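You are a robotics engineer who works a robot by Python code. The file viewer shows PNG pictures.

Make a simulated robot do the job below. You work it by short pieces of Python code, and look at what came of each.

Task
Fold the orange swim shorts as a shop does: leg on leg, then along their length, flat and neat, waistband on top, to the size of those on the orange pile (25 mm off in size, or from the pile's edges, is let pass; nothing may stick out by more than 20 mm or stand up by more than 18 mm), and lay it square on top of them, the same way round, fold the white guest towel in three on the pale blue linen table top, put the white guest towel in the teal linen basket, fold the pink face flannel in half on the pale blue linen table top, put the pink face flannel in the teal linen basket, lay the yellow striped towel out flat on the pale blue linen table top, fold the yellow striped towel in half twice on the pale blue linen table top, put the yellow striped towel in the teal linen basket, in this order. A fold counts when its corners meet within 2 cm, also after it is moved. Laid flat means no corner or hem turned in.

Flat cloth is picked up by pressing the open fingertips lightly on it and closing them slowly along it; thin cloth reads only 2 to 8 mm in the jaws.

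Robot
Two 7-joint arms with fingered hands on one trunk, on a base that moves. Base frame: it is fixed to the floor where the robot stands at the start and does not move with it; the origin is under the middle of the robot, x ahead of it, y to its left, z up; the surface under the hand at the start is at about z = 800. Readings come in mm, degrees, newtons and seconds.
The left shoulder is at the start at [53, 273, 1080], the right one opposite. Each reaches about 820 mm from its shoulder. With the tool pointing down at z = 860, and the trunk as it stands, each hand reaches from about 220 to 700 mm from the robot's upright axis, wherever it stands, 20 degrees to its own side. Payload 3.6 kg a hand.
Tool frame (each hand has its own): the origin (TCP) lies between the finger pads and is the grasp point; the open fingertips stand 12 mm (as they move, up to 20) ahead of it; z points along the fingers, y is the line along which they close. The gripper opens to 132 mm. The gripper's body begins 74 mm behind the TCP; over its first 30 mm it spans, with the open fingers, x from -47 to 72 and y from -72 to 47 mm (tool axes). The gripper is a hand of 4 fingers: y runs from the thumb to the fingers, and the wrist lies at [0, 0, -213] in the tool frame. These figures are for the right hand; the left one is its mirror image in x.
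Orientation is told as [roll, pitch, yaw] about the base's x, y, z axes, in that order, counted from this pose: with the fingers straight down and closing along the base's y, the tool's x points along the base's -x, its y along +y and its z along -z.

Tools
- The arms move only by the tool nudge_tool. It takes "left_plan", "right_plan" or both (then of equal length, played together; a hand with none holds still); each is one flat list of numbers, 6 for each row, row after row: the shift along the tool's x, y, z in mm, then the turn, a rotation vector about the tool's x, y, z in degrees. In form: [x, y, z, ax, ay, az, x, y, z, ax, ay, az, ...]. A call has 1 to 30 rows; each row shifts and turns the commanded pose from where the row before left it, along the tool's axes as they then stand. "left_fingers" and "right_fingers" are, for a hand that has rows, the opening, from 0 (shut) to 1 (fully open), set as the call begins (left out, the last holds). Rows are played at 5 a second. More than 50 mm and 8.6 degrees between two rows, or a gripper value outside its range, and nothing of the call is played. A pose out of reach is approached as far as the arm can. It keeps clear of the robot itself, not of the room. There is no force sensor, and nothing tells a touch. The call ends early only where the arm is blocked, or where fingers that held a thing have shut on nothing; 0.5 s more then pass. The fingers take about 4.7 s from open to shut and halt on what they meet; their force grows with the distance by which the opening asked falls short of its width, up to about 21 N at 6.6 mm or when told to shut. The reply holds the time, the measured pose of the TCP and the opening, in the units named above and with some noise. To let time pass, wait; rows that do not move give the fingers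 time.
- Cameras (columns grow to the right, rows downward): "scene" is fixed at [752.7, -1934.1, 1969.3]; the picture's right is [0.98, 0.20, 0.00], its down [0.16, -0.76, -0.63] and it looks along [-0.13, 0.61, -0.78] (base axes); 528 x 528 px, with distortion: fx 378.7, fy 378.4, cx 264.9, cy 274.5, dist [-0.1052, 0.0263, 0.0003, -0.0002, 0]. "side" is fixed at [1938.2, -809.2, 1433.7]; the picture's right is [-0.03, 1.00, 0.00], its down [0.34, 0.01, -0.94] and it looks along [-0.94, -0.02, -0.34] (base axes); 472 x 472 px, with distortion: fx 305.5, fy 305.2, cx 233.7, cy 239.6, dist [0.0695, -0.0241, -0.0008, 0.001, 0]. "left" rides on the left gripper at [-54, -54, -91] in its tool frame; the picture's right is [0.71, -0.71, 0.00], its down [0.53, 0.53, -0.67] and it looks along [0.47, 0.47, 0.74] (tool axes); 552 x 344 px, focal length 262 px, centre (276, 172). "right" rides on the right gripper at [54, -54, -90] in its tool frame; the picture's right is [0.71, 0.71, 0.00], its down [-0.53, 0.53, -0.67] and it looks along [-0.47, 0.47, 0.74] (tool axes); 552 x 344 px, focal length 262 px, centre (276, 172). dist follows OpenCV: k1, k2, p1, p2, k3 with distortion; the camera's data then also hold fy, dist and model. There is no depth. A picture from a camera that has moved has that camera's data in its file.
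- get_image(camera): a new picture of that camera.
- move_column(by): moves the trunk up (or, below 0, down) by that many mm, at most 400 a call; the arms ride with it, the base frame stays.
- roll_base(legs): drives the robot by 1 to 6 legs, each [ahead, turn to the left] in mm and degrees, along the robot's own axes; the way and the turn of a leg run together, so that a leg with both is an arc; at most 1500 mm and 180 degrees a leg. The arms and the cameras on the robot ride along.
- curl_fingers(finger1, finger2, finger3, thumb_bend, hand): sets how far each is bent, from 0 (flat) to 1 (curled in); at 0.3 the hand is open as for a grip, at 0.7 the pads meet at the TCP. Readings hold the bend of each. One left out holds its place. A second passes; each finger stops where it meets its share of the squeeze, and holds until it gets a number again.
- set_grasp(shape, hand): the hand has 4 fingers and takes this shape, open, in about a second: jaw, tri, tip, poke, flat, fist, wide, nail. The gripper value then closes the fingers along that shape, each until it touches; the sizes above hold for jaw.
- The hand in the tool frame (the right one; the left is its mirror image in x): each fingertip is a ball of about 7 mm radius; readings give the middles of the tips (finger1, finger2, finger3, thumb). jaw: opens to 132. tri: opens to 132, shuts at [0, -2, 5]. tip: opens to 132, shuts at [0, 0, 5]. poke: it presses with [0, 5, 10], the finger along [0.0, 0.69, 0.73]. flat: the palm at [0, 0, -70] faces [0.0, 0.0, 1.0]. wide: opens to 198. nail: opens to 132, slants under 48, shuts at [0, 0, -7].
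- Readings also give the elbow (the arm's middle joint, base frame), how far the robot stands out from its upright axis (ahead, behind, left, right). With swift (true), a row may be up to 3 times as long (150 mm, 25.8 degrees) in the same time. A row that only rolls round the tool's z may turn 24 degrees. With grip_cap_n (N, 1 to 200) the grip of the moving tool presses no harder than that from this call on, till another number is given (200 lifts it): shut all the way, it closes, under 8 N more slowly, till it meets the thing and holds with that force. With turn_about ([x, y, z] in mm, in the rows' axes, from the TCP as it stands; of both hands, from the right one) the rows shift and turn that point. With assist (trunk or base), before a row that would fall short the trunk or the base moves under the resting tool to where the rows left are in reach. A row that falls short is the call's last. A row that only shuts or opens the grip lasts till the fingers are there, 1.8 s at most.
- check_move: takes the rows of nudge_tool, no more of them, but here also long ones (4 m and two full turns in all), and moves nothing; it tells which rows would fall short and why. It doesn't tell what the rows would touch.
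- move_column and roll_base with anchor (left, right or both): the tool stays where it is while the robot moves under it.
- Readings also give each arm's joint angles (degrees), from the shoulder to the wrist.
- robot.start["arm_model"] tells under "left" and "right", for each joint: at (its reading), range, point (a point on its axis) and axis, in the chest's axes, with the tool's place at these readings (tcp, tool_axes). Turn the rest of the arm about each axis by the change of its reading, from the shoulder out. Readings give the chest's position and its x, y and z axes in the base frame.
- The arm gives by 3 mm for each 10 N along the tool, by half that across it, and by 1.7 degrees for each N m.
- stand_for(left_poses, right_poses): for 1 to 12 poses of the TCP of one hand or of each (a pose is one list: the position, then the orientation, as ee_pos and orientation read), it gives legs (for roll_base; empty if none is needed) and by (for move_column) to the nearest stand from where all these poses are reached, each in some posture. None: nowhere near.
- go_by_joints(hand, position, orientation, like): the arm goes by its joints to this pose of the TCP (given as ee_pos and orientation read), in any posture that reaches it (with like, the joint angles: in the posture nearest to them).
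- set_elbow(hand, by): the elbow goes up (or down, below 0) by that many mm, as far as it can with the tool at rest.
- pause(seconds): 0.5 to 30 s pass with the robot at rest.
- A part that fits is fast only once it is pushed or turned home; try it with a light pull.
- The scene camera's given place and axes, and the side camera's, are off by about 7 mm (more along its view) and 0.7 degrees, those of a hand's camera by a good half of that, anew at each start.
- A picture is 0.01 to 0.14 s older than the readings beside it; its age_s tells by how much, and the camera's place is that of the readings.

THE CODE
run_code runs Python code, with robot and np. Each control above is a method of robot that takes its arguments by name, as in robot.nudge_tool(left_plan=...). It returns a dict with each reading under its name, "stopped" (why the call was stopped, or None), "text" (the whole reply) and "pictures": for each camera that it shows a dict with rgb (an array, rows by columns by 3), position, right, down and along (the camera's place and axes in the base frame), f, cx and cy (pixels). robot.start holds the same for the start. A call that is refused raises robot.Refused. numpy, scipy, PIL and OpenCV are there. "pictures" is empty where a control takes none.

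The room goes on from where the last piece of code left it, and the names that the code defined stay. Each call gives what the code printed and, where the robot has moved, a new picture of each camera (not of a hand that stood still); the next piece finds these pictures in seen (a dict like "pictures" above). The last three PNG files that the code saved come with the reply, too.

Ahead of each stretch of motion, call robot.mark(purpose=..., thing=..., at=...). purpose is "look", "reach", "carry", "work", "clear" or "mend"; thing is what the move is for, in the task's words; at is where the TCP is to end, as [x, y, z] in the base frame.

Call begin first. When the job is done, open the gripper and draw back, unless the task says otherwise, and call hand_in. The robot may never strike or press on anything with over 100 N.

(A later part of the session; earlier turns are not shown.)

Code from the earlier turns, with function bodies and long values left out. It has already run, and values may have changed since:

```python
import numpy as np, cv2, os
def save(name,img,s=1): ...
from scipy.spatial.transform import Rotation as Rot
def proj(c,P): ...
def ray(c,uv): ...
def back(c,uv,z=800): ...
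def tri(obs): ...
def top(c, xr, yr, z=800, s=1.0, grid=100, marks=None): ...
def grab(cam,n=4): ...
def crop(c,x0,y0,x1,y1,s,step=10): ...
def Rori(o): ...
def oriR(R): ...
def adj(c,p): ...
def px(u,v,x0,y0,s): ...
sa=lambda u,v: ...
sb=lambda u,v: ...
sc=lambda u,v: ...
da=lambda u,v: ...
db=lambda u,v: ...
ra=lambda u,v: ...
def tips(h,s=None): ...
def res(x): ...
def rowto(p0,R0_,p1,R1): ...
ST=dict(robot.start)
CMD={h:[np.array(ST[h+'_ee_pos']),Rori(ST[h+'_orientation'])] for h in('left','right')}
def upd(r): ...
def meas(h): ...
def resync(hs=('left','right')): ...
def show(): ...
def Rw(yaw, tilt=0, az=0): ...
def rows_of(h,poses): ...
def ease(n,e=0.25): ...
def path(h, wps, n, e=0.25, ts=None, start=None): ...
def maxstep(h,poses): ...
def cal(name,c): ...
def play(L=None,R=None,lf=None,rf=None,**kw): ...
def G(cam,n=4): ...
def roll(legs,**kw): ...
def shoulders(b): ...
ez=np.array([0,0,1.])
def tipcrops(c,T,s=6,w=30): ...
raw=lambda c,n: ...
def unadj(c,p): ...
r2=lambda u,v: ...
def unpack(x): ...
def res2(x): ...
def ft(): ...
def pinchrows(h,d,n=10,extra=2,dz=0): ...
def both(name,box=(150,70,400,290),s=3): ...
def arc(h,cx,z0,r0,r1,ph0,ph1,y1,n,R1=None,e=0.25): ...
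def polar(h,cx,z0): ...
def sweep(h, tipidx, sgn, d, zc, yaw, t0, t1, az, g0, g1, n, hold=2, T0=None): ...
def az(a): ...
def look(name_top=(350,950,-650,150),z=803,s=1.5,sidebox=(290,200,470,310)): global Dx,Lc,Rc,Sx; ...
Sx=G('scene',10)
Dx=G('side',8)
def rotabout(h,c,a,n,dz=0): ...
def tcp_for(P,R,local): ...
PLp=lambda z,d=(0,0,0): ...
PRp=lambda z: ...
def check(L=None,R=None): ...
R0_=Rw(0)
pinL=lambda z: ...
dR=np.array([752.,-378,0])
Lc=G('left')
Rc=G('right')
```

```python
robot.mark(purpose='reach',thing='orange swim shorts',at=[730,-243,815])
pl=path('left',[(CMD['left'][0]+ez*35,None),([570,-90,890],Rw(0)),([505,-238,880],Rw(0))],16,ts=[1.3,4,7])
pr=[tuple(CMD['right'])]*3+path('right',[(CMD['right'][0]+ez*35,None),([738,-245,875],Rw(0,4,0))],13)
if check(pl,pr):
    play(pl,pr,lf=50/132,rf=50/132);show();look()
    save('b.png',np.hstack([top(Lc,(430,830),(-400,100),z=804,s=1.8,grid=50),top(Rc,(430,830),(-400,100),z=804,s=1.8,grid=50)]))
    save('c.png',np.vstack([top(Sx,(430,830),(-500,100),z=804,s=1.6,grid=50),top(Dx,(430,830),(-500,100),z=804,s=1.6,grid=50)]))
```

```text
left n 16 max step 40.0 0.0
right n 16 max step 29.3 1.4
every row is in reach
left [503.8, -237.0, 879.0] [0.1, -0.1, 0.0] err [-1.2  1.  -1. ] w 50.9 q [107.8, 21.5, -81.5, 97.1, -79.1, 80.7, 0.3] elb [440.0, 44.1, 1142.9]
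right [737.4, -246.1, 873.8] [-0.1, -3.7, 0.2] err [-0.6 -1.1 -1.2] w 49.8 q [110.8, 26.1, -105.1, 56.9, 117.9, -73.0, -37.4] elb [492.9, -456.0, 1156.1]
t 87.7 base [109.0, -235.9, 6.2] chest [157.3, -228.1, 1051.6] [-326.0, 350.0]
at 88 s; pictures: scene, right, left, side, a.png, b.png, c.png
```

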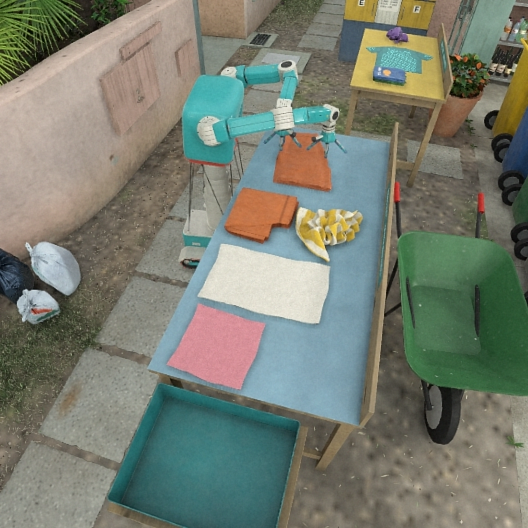

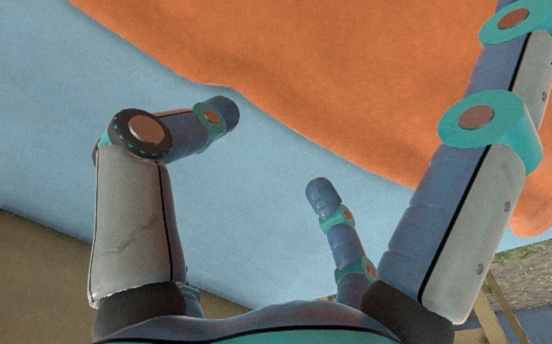

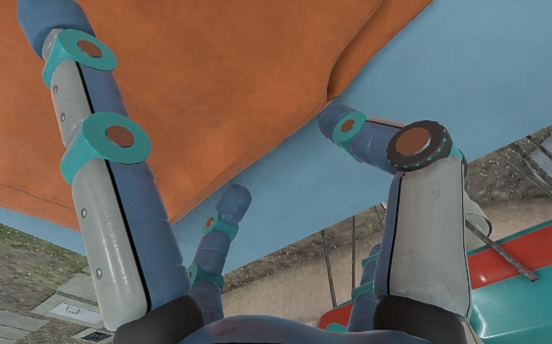

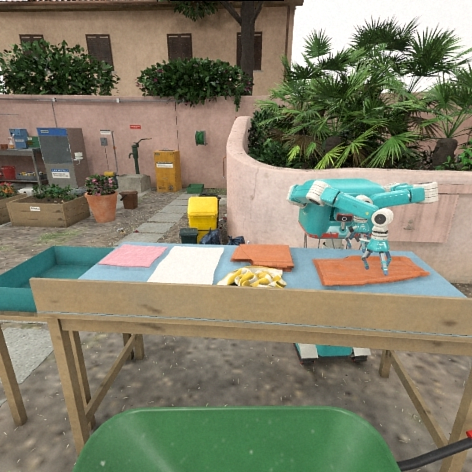

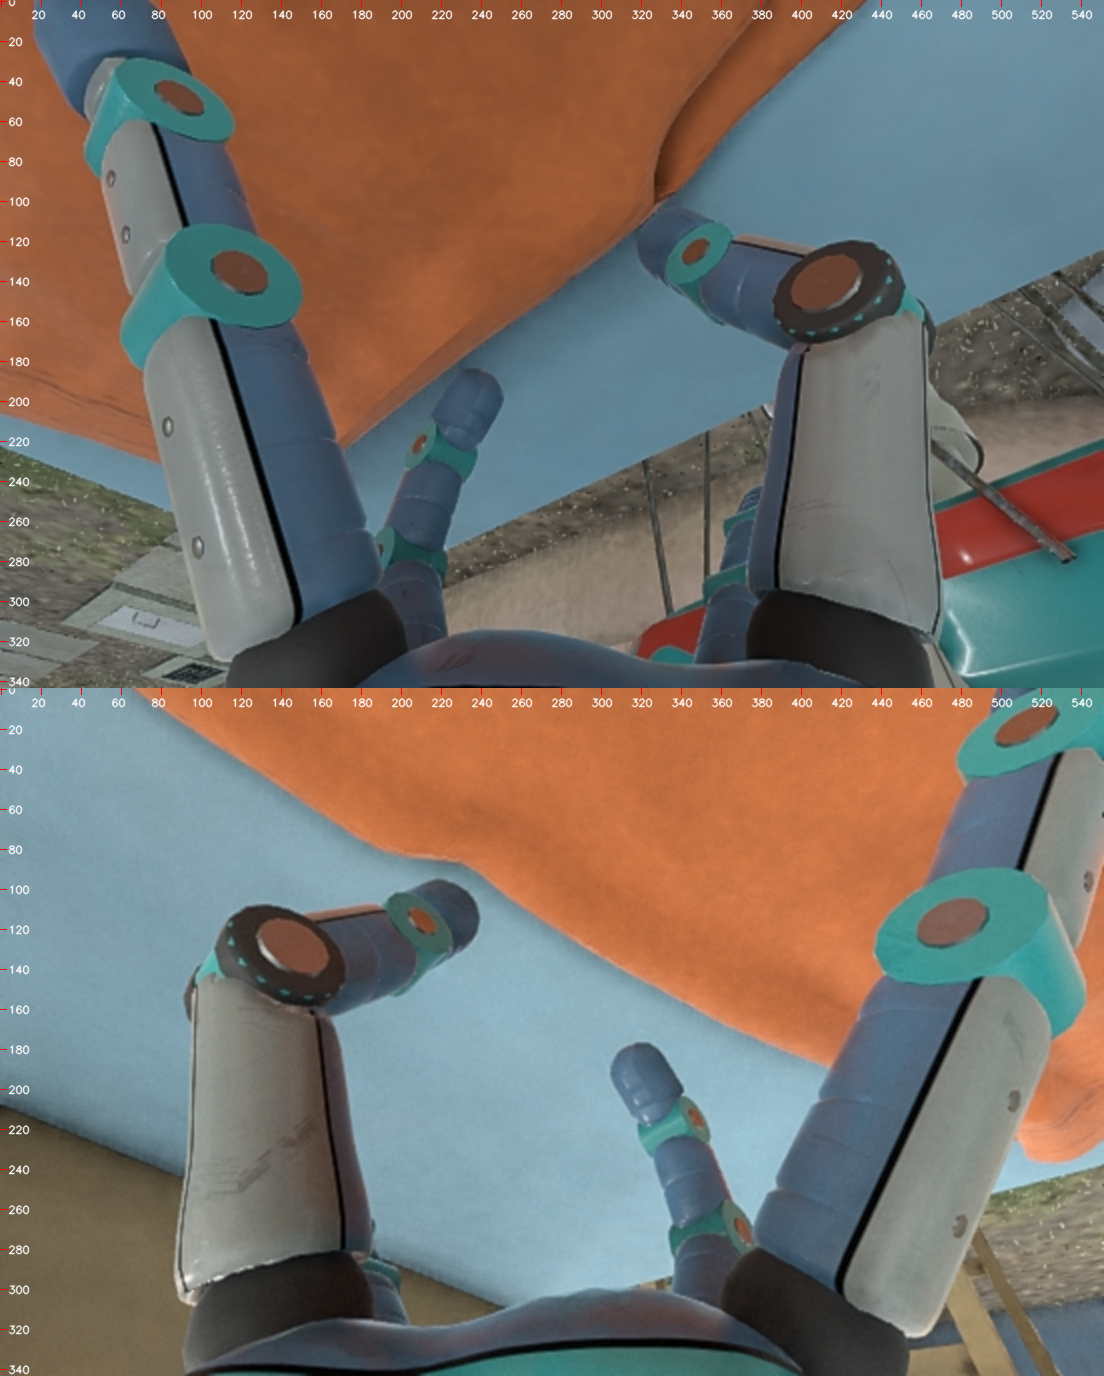

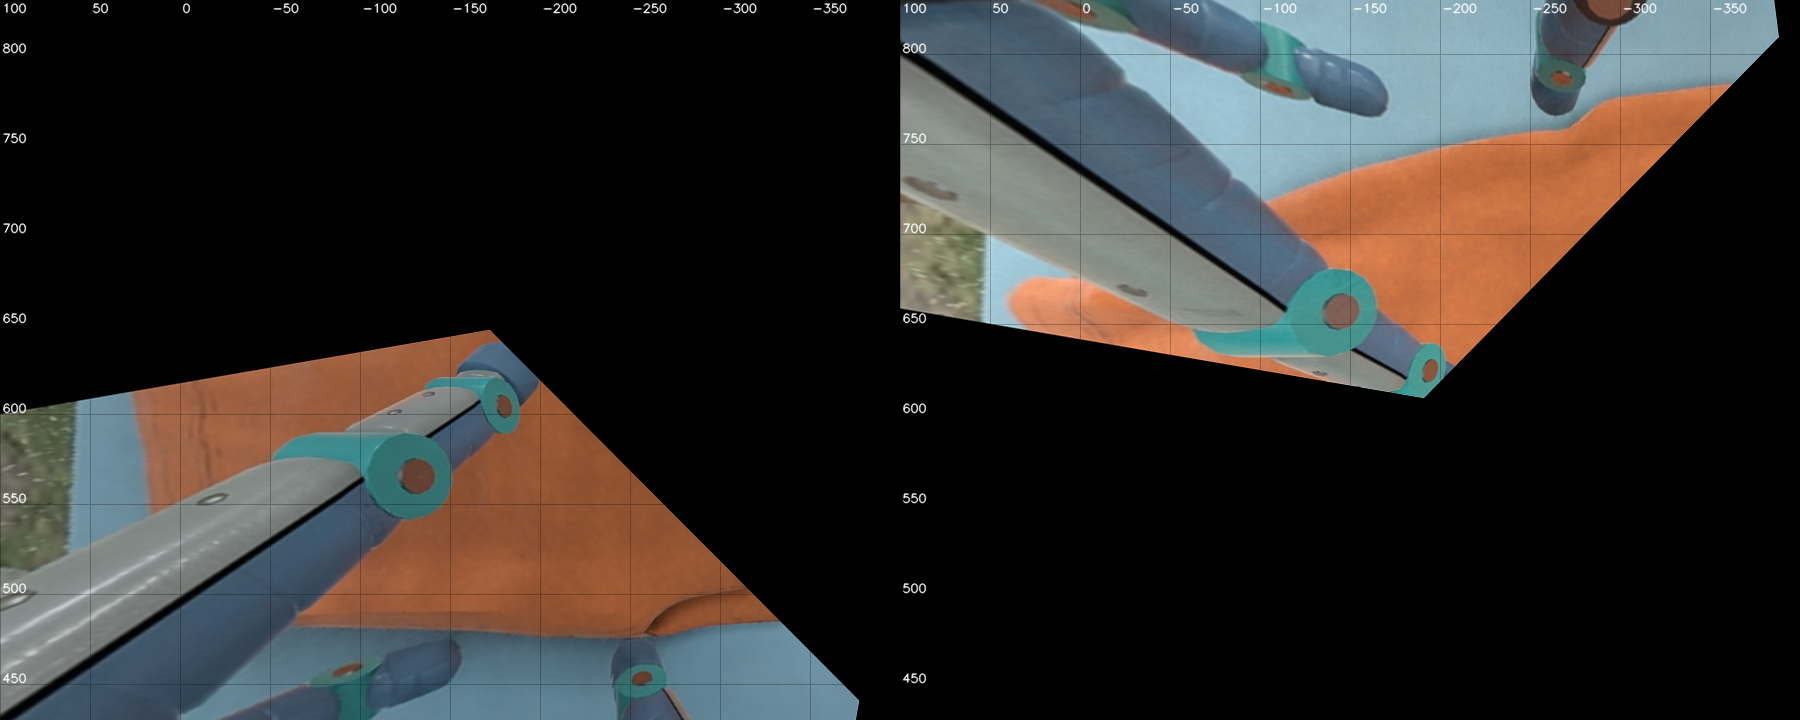

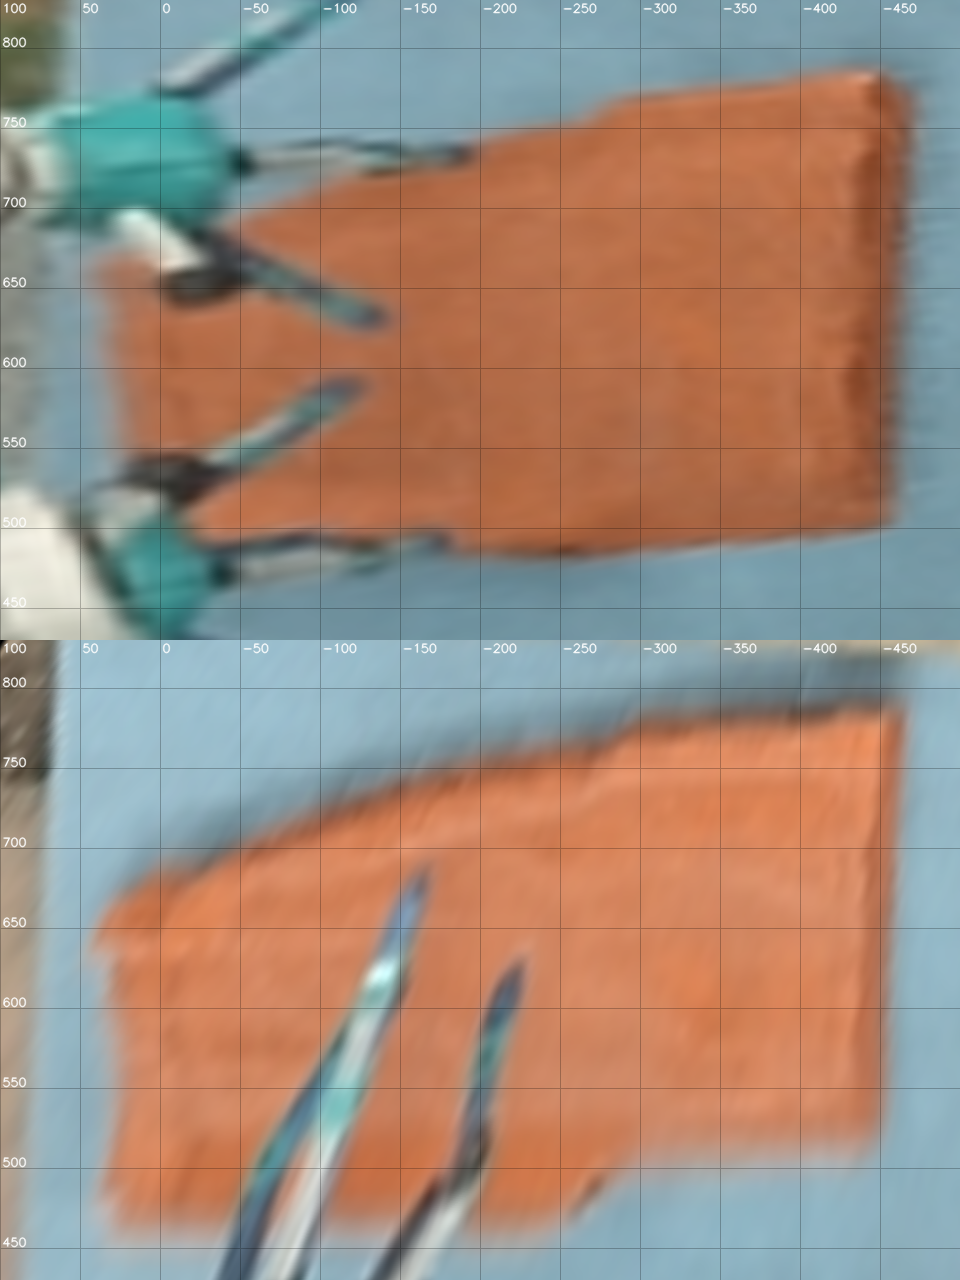

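```python
mL=np.array([514.,-247,0]);mR=np.array([731.,-256,0]);RM=Rw(-2.5)
pl=path('left',[(mL+ez*835,RM),(mL+ez*812.5,RM)],7,ts=[1,2]);pr=path('right',[(mR+ez*835,RM),(mR+ez*813.5,RM)],7,ts=[1,2])
if check(pl,pr):
    play(pl,pr);show();ft()
    e=[meas(h)[0][2]-CMD[h][0][2] for h in('left','right')]
    if min(e)>0.3:
        play(pinchrows('left',[0,0,0],10,1),pinchrows('right',[0,0,0],10,1),lf=0,rf=0);show();ft()
    look()
```

```text
left n 7 max step 17.3 0.8
right n 7 max step 15.5 1.6
every row is in reach
left [513.1, -246.4, 814.0] [-0.1, 0.1, -2.7] err [-0.9  0.6  1.5] w 51.5 q [102.2, 16.8, -86.4, 92.6, -85.1, 76.2, -3.5] elb [446.0, 30.0, 1103.2]
right [730.6, -257.5, 815.1] [-0.2, 0.5, -2.5] err [-0.4 -1.5  1.6] w 51.5 q [103.9, 24.5, -104.5, 54.2, 116.8, -72.1, -37.0] elb [502.0, -458.0, 1116.0]
t 89.6 base [109.0, -235.9, 6.2] chest [156.1, -228.2, 1051.8] [-326.0, 350.0]
left [[-91.2, 0.1, -4.9], [-0.5, 31.7, 5.4], [90.2, 0.4, -4.0], [-0.2, -31.6, 4.9]] [0.09, 0.55, 0.11, 0.55] tip z [811.7 801.5 811.2 802.2]
right [[95.6, 0.1, -9.3], [-0.1, 31.2, 5.4], [-96.2, 0.3, -8.2], [1.0, -31.9, 5.7]] [0.06, 0.55, 0.05, 0.54] tip z [818.2 802.6 815.5 802.5]
left [514.1, -246.2, 813.3] [0.0, 0.0, -2.7] err [0.1 0.8 0.8] w 11.9 q [102.2, 16.8, -86.4, 92.6, -85.2, 76.2, -3.5] elb [446.0, 30.0, 1103.2]
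right [730.3, -257.5, 812.8] [-0.2, 0.7, -2.4] err [-0.7 -1.5 -0.7] w 18.1 q [103.7, 24.4, -104.5, 54.2, 116.8, -72.0, -37.2] elb [502.2, -458.0, 1115.1]
t 94.0 base [109.0, -235.9, 6.2] chest [156.8, -227.8, 1051.7] [-326.0, 350.0]
left [[-77.5, -0.5, 3.6], [0.1, 9.8, 2.0], [76.0, -0.4, 3.8], [-0.5, -6.6, 4.7]] [0.26, 0.7, 0.28, 0.68] tip z [802.7 804.3 802.5 801.6]
right [[77.5, -0.2, 3.4], [0.3, 11.0, 1.8], [-74.8, -0.6, 4.0], [-0.2, -7.7, 1.3]] [0.25, 0.7, 0.28, 0.66] tip z [803.3 804.  800.9 804.5]
at 94 s; pictures: scene, right, left, side, a.png, c.png, b.png
```

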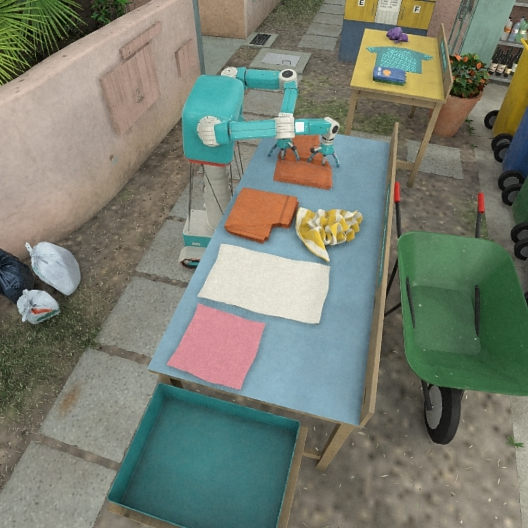

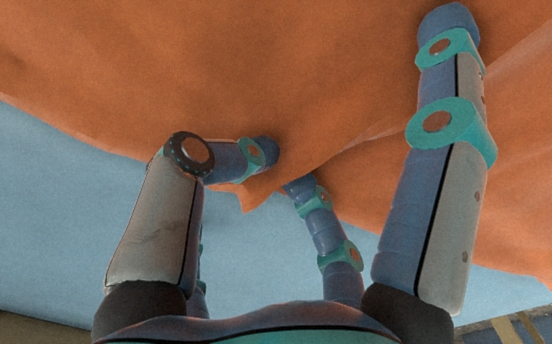

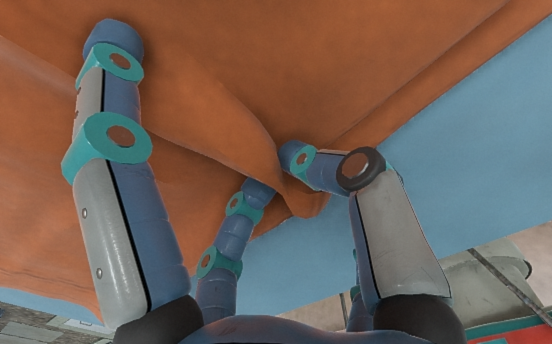

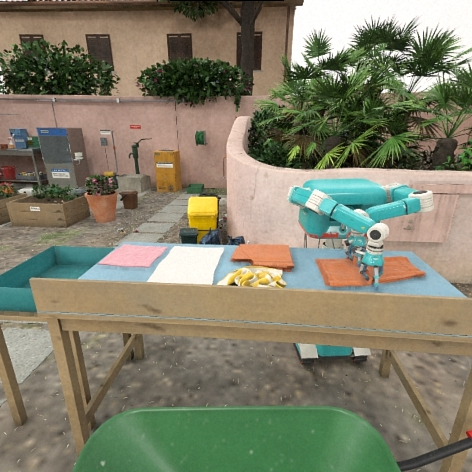

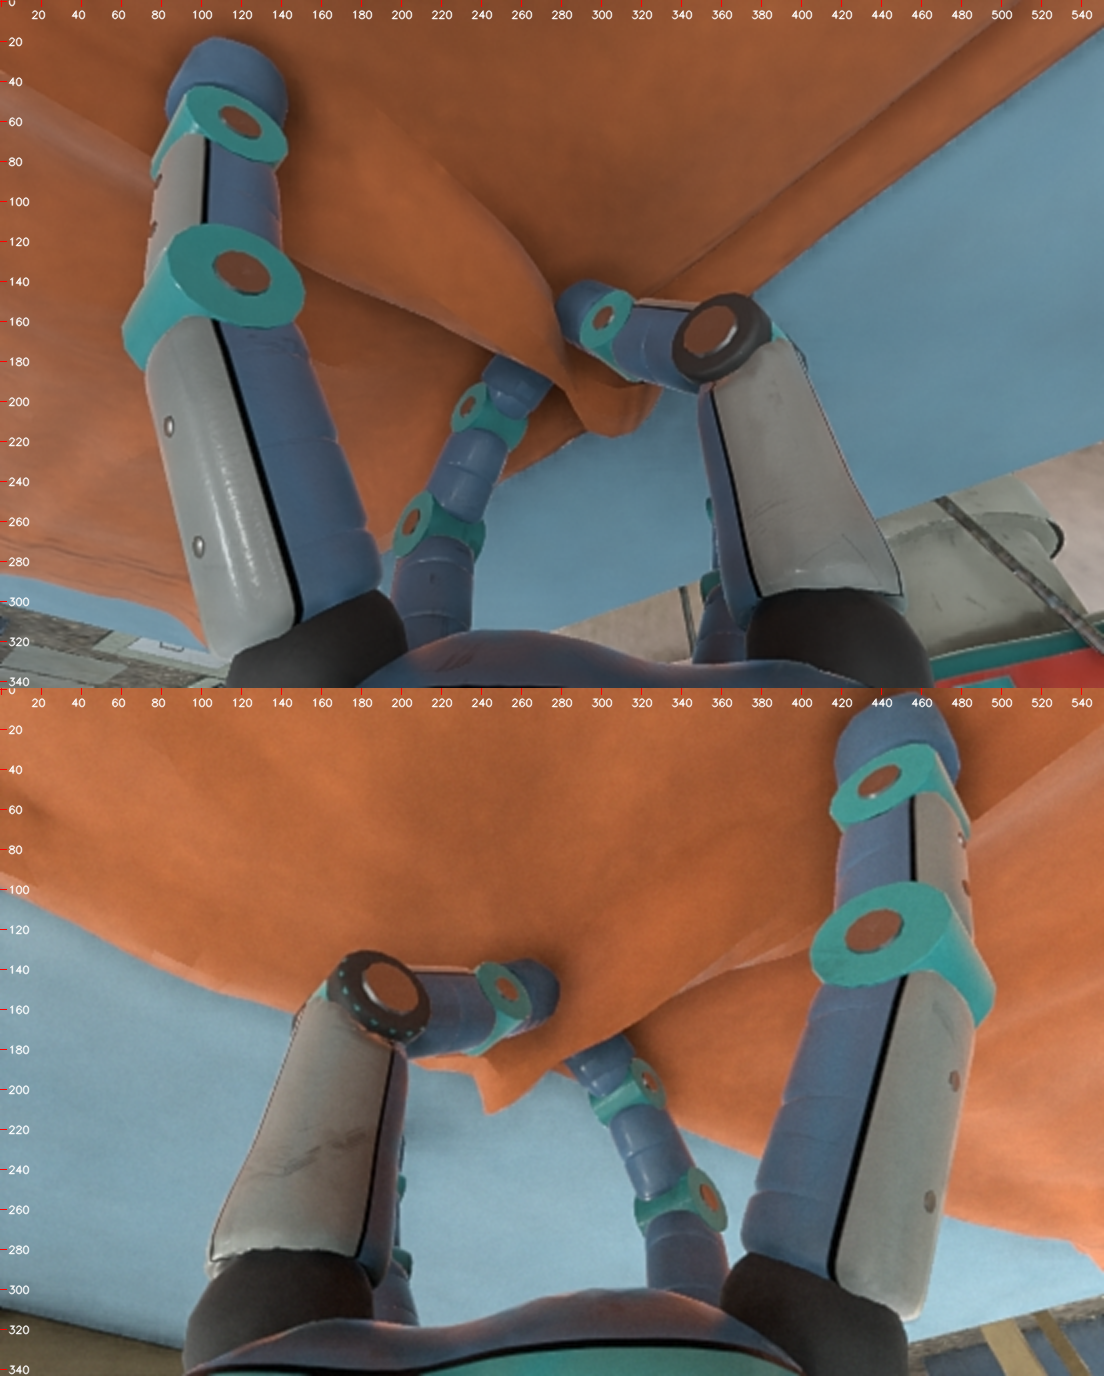

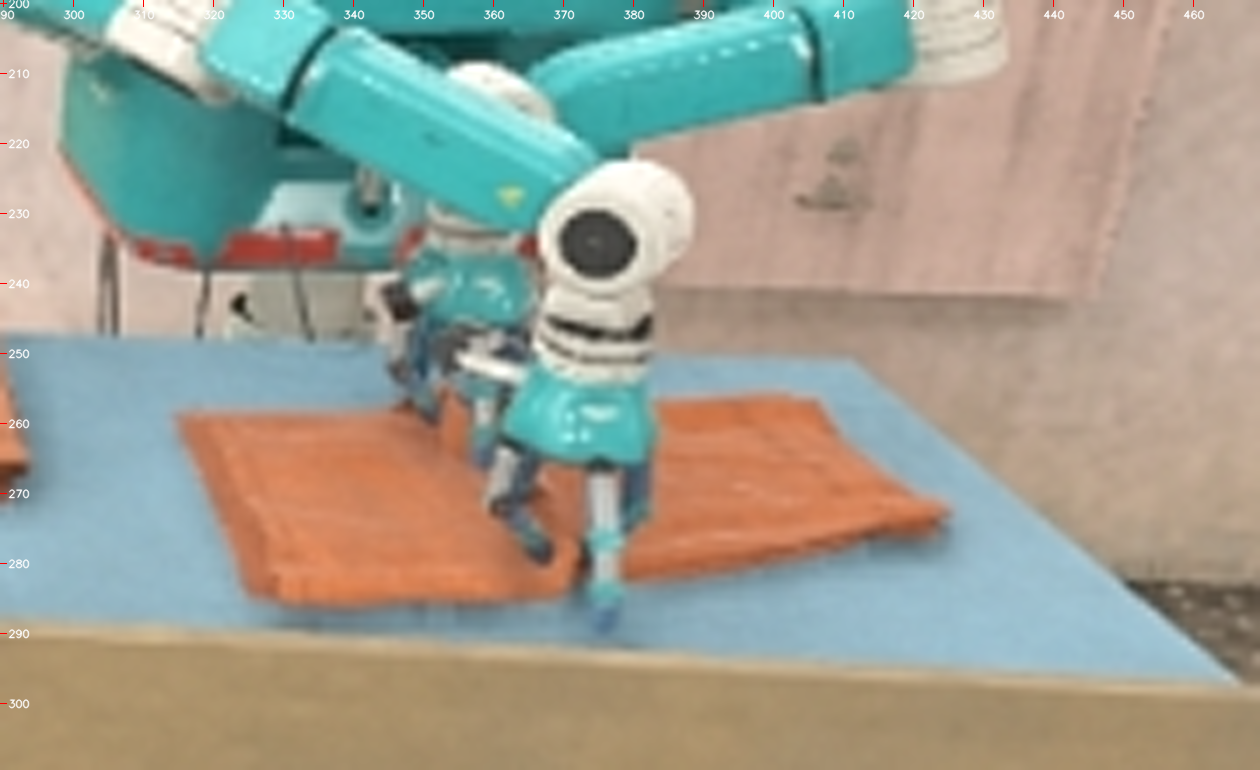

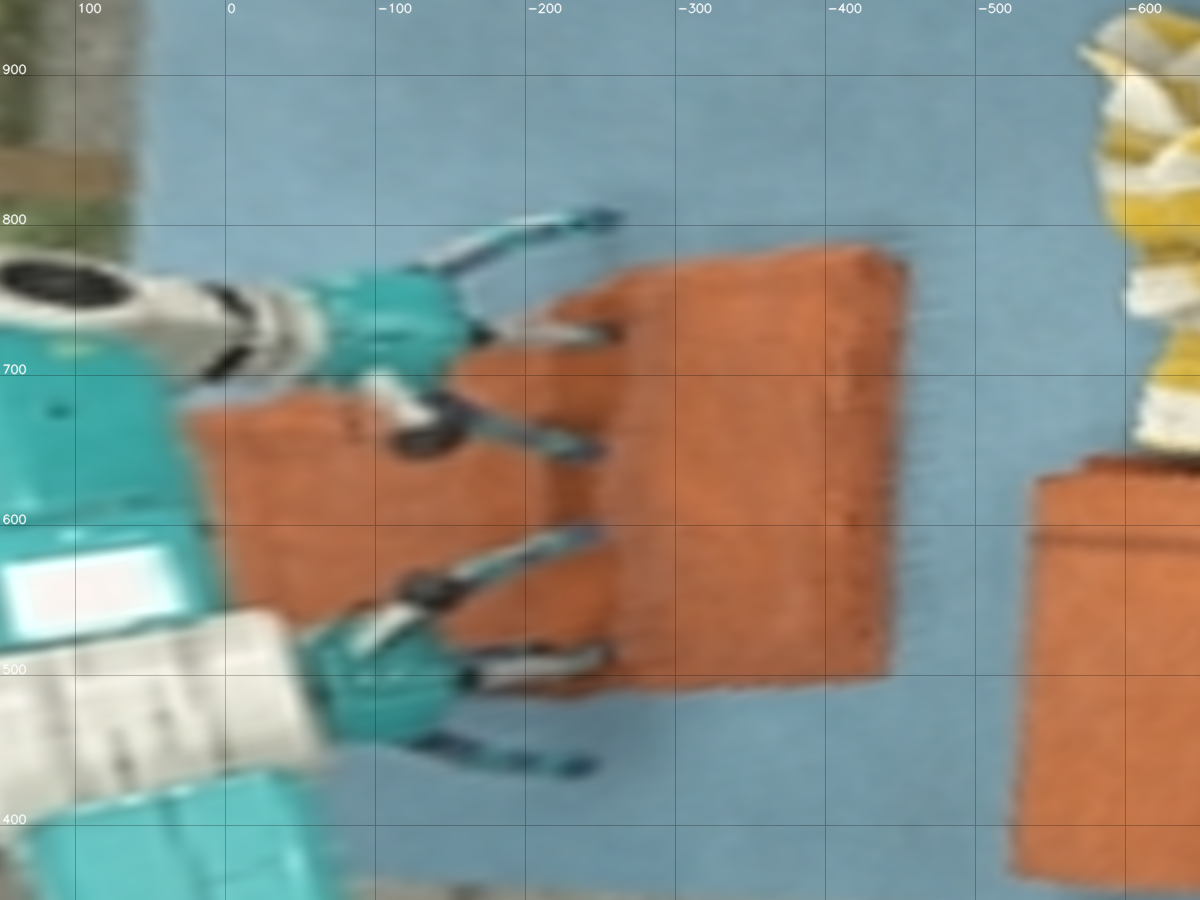

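```python
robot.mark(purpose='work',thing='orange swim shorts',at=[620,-370,1110])
r=upd(robot.move_column(by=130));resync();show();ft();print(ST['chest axes']);look(sidebox=(290,160,470,310))
save('b.png',crop(Sx,230,70,380,210,7))
```

```text
left [513.6, -246.3, 940.6] [-0.1, 0.2, -2.8] err [0. 0. 0.] w 11.6 q [97.0, 15.4, -84.7, 90.7, -86.6, 77.8, -5.2] elb [434.2, 29.9, 1222.0]
right [731.7, -257.8, 940.3] [-0.5, 0.6, -2.2] err [0. 0. 0.] w 17.1 q [79.3, 16.4, -51.3, 48.7, 66.0, -97.3, -39.3] elb [487.1, -458.0, 1142.9]
t 96.3 base [109.0, -235.9, 6.2] chest [149.8, -229.0, 1181.2] [-456.0, 220.0]
left [[-76.7, -0.1, 4.2], [0.5, 9.4, 2.5], [76.0, -0.4, 3.8], [-0.5, -6.6, 4.7]] [0.27, 0.7, 0.28, 0.68] tip z [929.1 931.1 930.1 928.9]
right [[75.6, 0.2, 4.0], [0.3, 11.0, 1.8], [-74.8, -0.6, 4.0], [-0.1, -7.3, 2.7]] [0.27, 0.7, 0.28, 0.67] tip z [930.1 931.4 928.5 930.7]
[[0.9928, 0.1075, -0.0519], [-0.1077, 0.9942, 0.0001], [0.0516, 0.0055, 0.9987]]
at 98 s; pictures: scene, right, left, side, a.png, c.png, b.png
```

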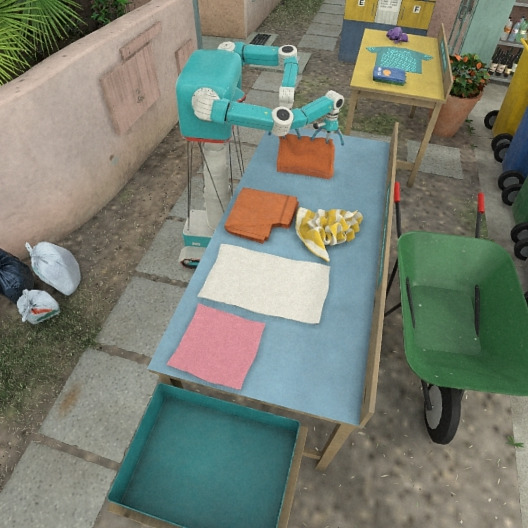

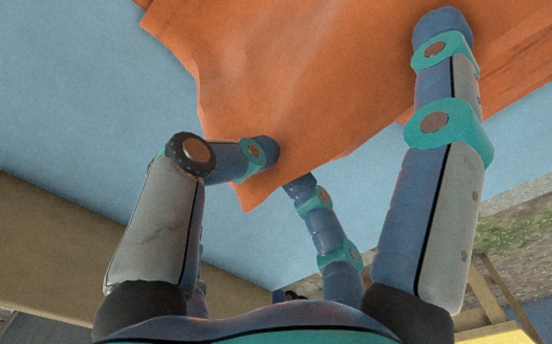

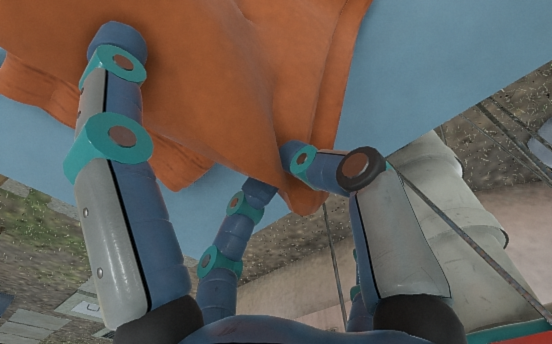

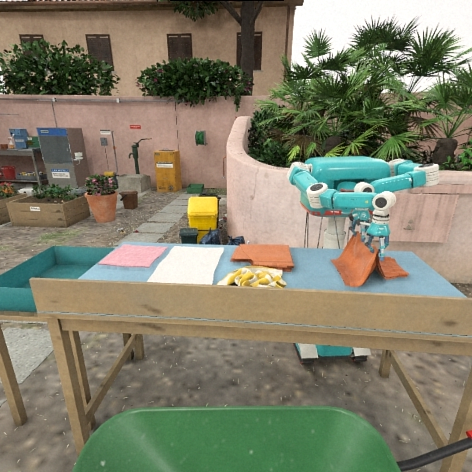

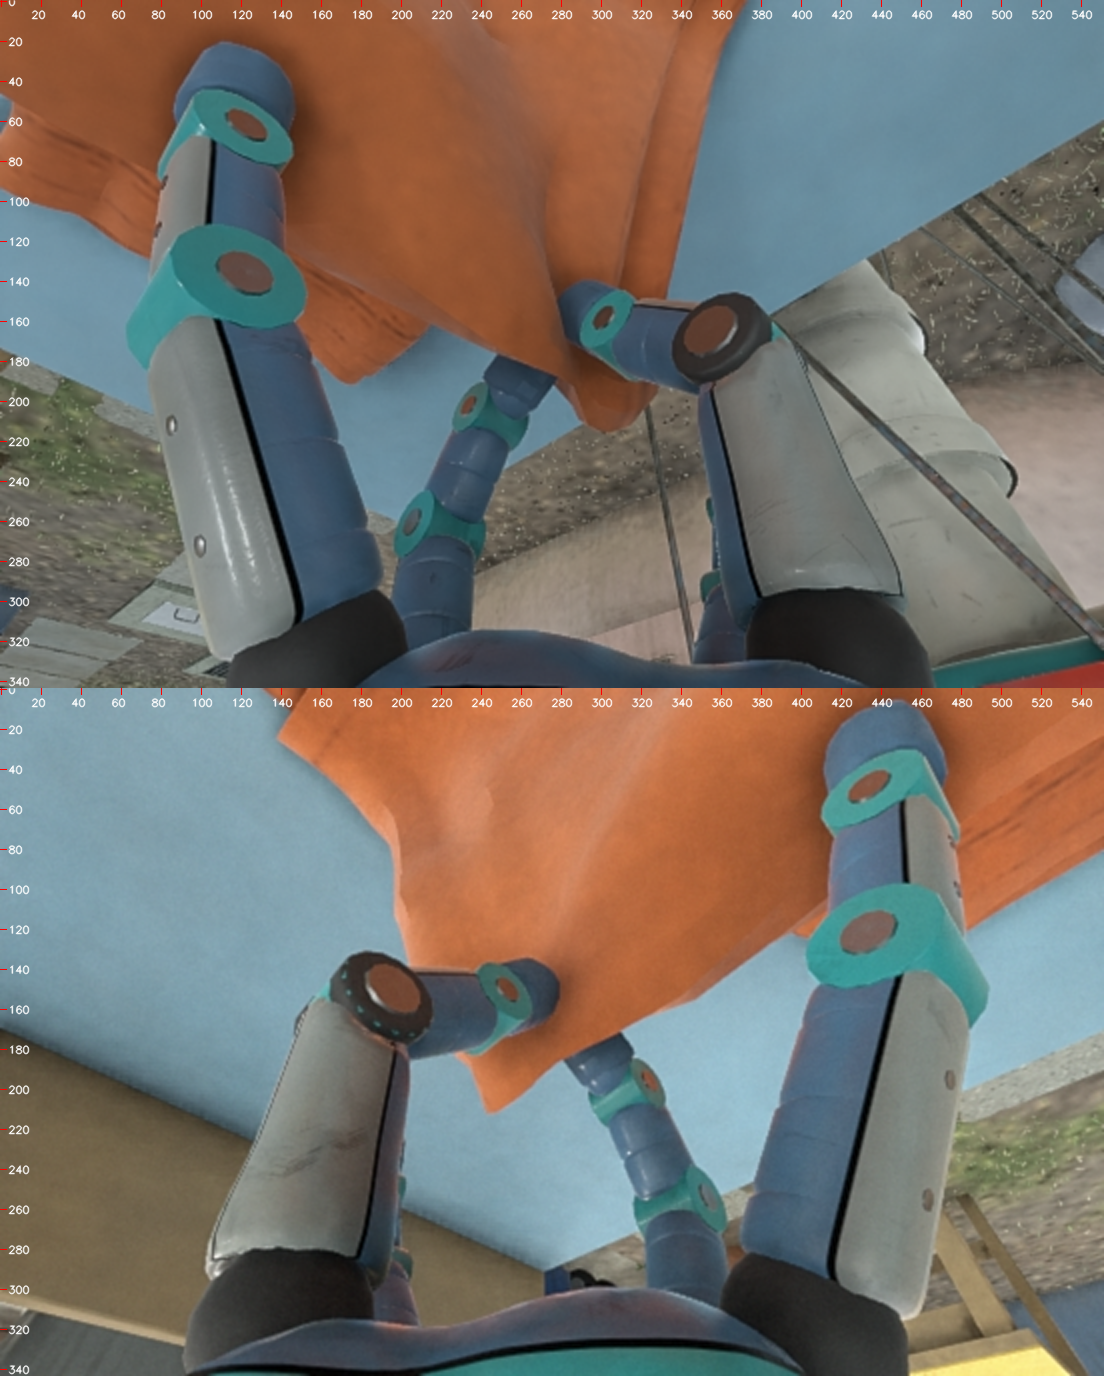

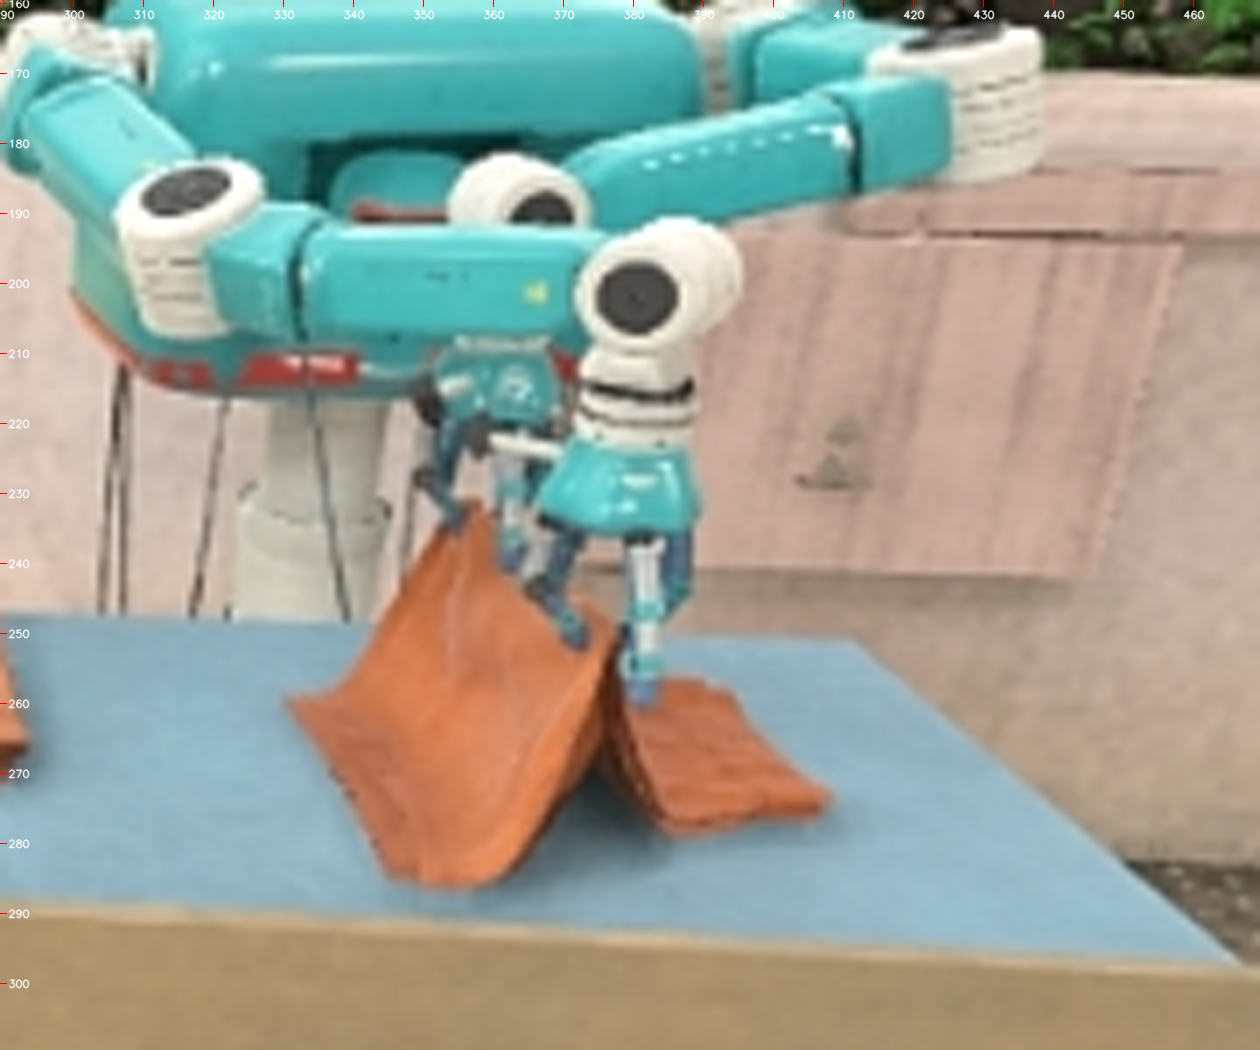

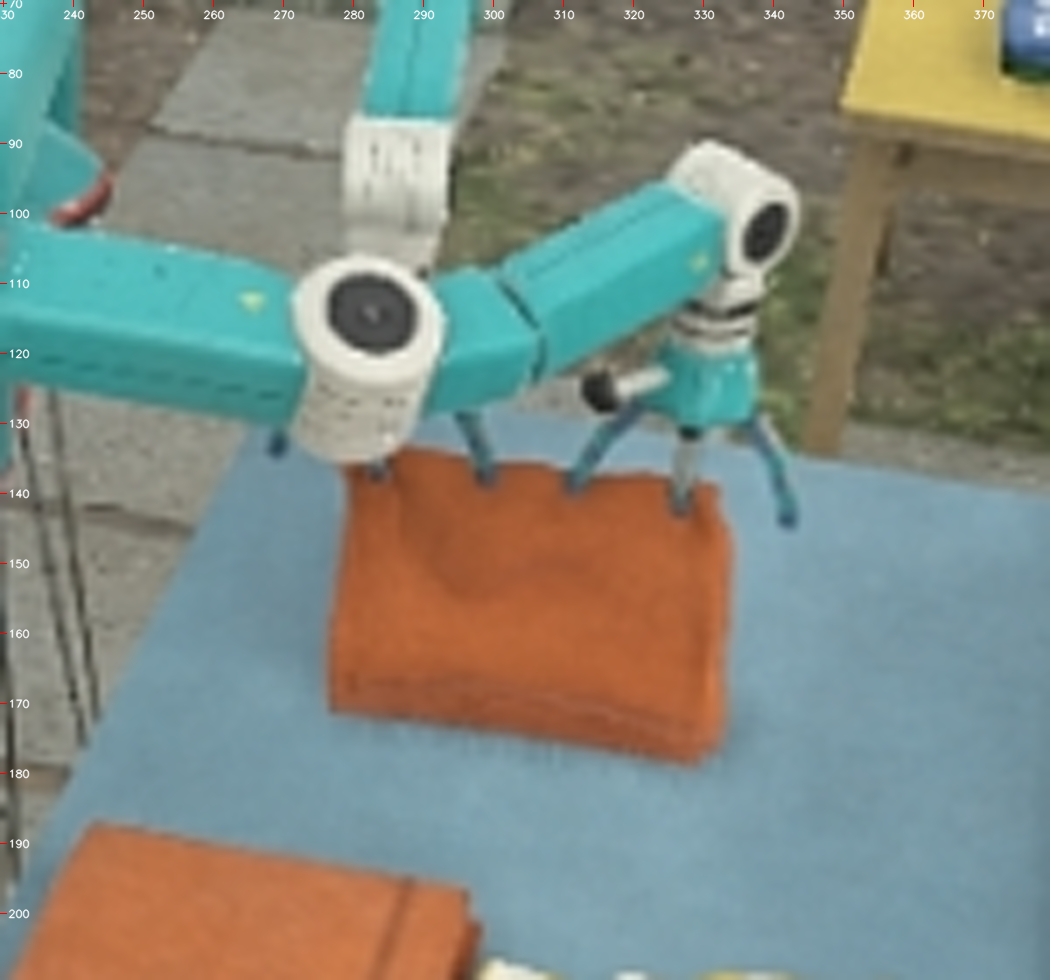

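```python
def pair(wps,n,e=0.25,ts=None,spread=0):
    # wps: (centre, turn about z, lean, lean azimuth), all relative to the pair as it stands
    pL,RL_=CMD['left'];pR,RR_=CMD['right'];C=(pL+pR)/2
    W=[(np.asarray(w[0],float),Rot.from_rotvec(np.array([np.sin(np.radians(w[3])),-np.cos(np.radians(w[3])),0])*np.radians(w[2])).as_matrix()@Rot.from_euler('z',w[1],degrees=True).as_matrix()) for w in wps]
    ps=path(None,W,n,e,ts,start=(C,np.eye(3)));d=np.linalg.norm(pL-pR)
    k=[1+spread/d*(i+1)/n for i in range(n)]
    return [(c+Q@(pL-C)*s,Q@RL_) for (c,Q),s in zip(ps,k)],[(c+Q@(pR-C)*s,Q@RR_) for (c,Q),s in zip(ps,k)]
robot.mark(purpose='carry',thing='orange swim shorts',at=[365,-800,845])
pl,pr=pair([([595,-250,1080],0,0,0),([590,-185,1120],-81,0,0)],22,ts=[8,22])
if check(pl,pr):
    play(pl,pr);show();ft()
    r=roll([[0,63.5],[-450,0],[0,-73]]);show();ft();look(sidebox=(180,150,360,300))
    save('b.png',crop(Sx,170,70,350,260,6))
```

```text
left n 22 max step 24.0 6.7
right n 22 max step 24.0 6.7
every row is in reach
left [576.3, -76.7, 1121.7] [0.3, 0.2, -83.4] err [-2.3 -0.3  1.5] w 11.1 q [98.5, 43.0, -64.6, 93.6, -77.3, 101.1, -106.2] elb [398.9, 167.2, 1283.1]
right [598.1, -294.5, 1119.6] [0.1, 1.1, -83.2] err [-3.3 -0.9 -0.2] w 15.6 q [97.4, 45.1, -64.2, 95.4, 103.2, -99.9, 72.3] elb [475.9, -574.0, 1280.1]
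t 103.4 base [109.0, -235.9, 6.2] chest [149.6, -228.7, 1182.0] [-456.0, 220.0]
left [[-76.7, -0.1, 4.2], [-0.2, 7.8, 2.1], [76.0, -0.4, 3.8], [-0.5, -6.6, 4.7]] [0.27, 0.71, 0.28, 0.68] tip z [1110.2 1112.6 1111.2 1110. ]
right [[75.6, 0.2, 4.0], [0.3, 7.8, 1.5], [-74.8, -0.6, 4.0], [-0.8, -7.4, 2.4]] [0.27, 0.71, 0.28, 0.67] tip z [1110.1 1111.1 1107.2 1110.2]
left [446.5, -558.1, 1121.2] [0.2, 0.4, -91.0] err [0. 0. 0.] w 10.8 q [97.4, 39.5, -66.5, 83.8, -79.3, 101.0, -113.3] elb [309.9, -309.1, 1272.2]
right [439.0, -778.2, 1119.0] [0.2, 0.9, -91.4] err [0. 0. 0.] w 15.1 q [96.3, 41.7, -66.0, 85.9, 101.1, -99.9, 65.8] elb [287.9, -1023.2, 1268.9]
t 112.7 base [-36.6, -649.5, -1.5] chest [-33.4, -651.0, 1184.9] [-456.0, 219.0]
left [[-76.7, -0.1, 4.2], [-0.2, 7.8, 2.1], [76.0, -0.4, 3.8], [-0.5, -6.6, 4.7]] [0.27, 0.71, 0.28, 0.68] tip z [1109.5 1112.1 1110.9 1109.5]
right [[75.6, 0.2, 4.0], [0.3, 7.8, 1.5], [-74.8, -0.6, 4.0], [-0.8, -7.4, 2.4]] [0.27, 0.71, 0.27, 0.67] tip z [1109.2 1110.5 1106.8 1109.6]
at 114 s; pictures: scene, right, left, side, a.png, c.png, b.png
```

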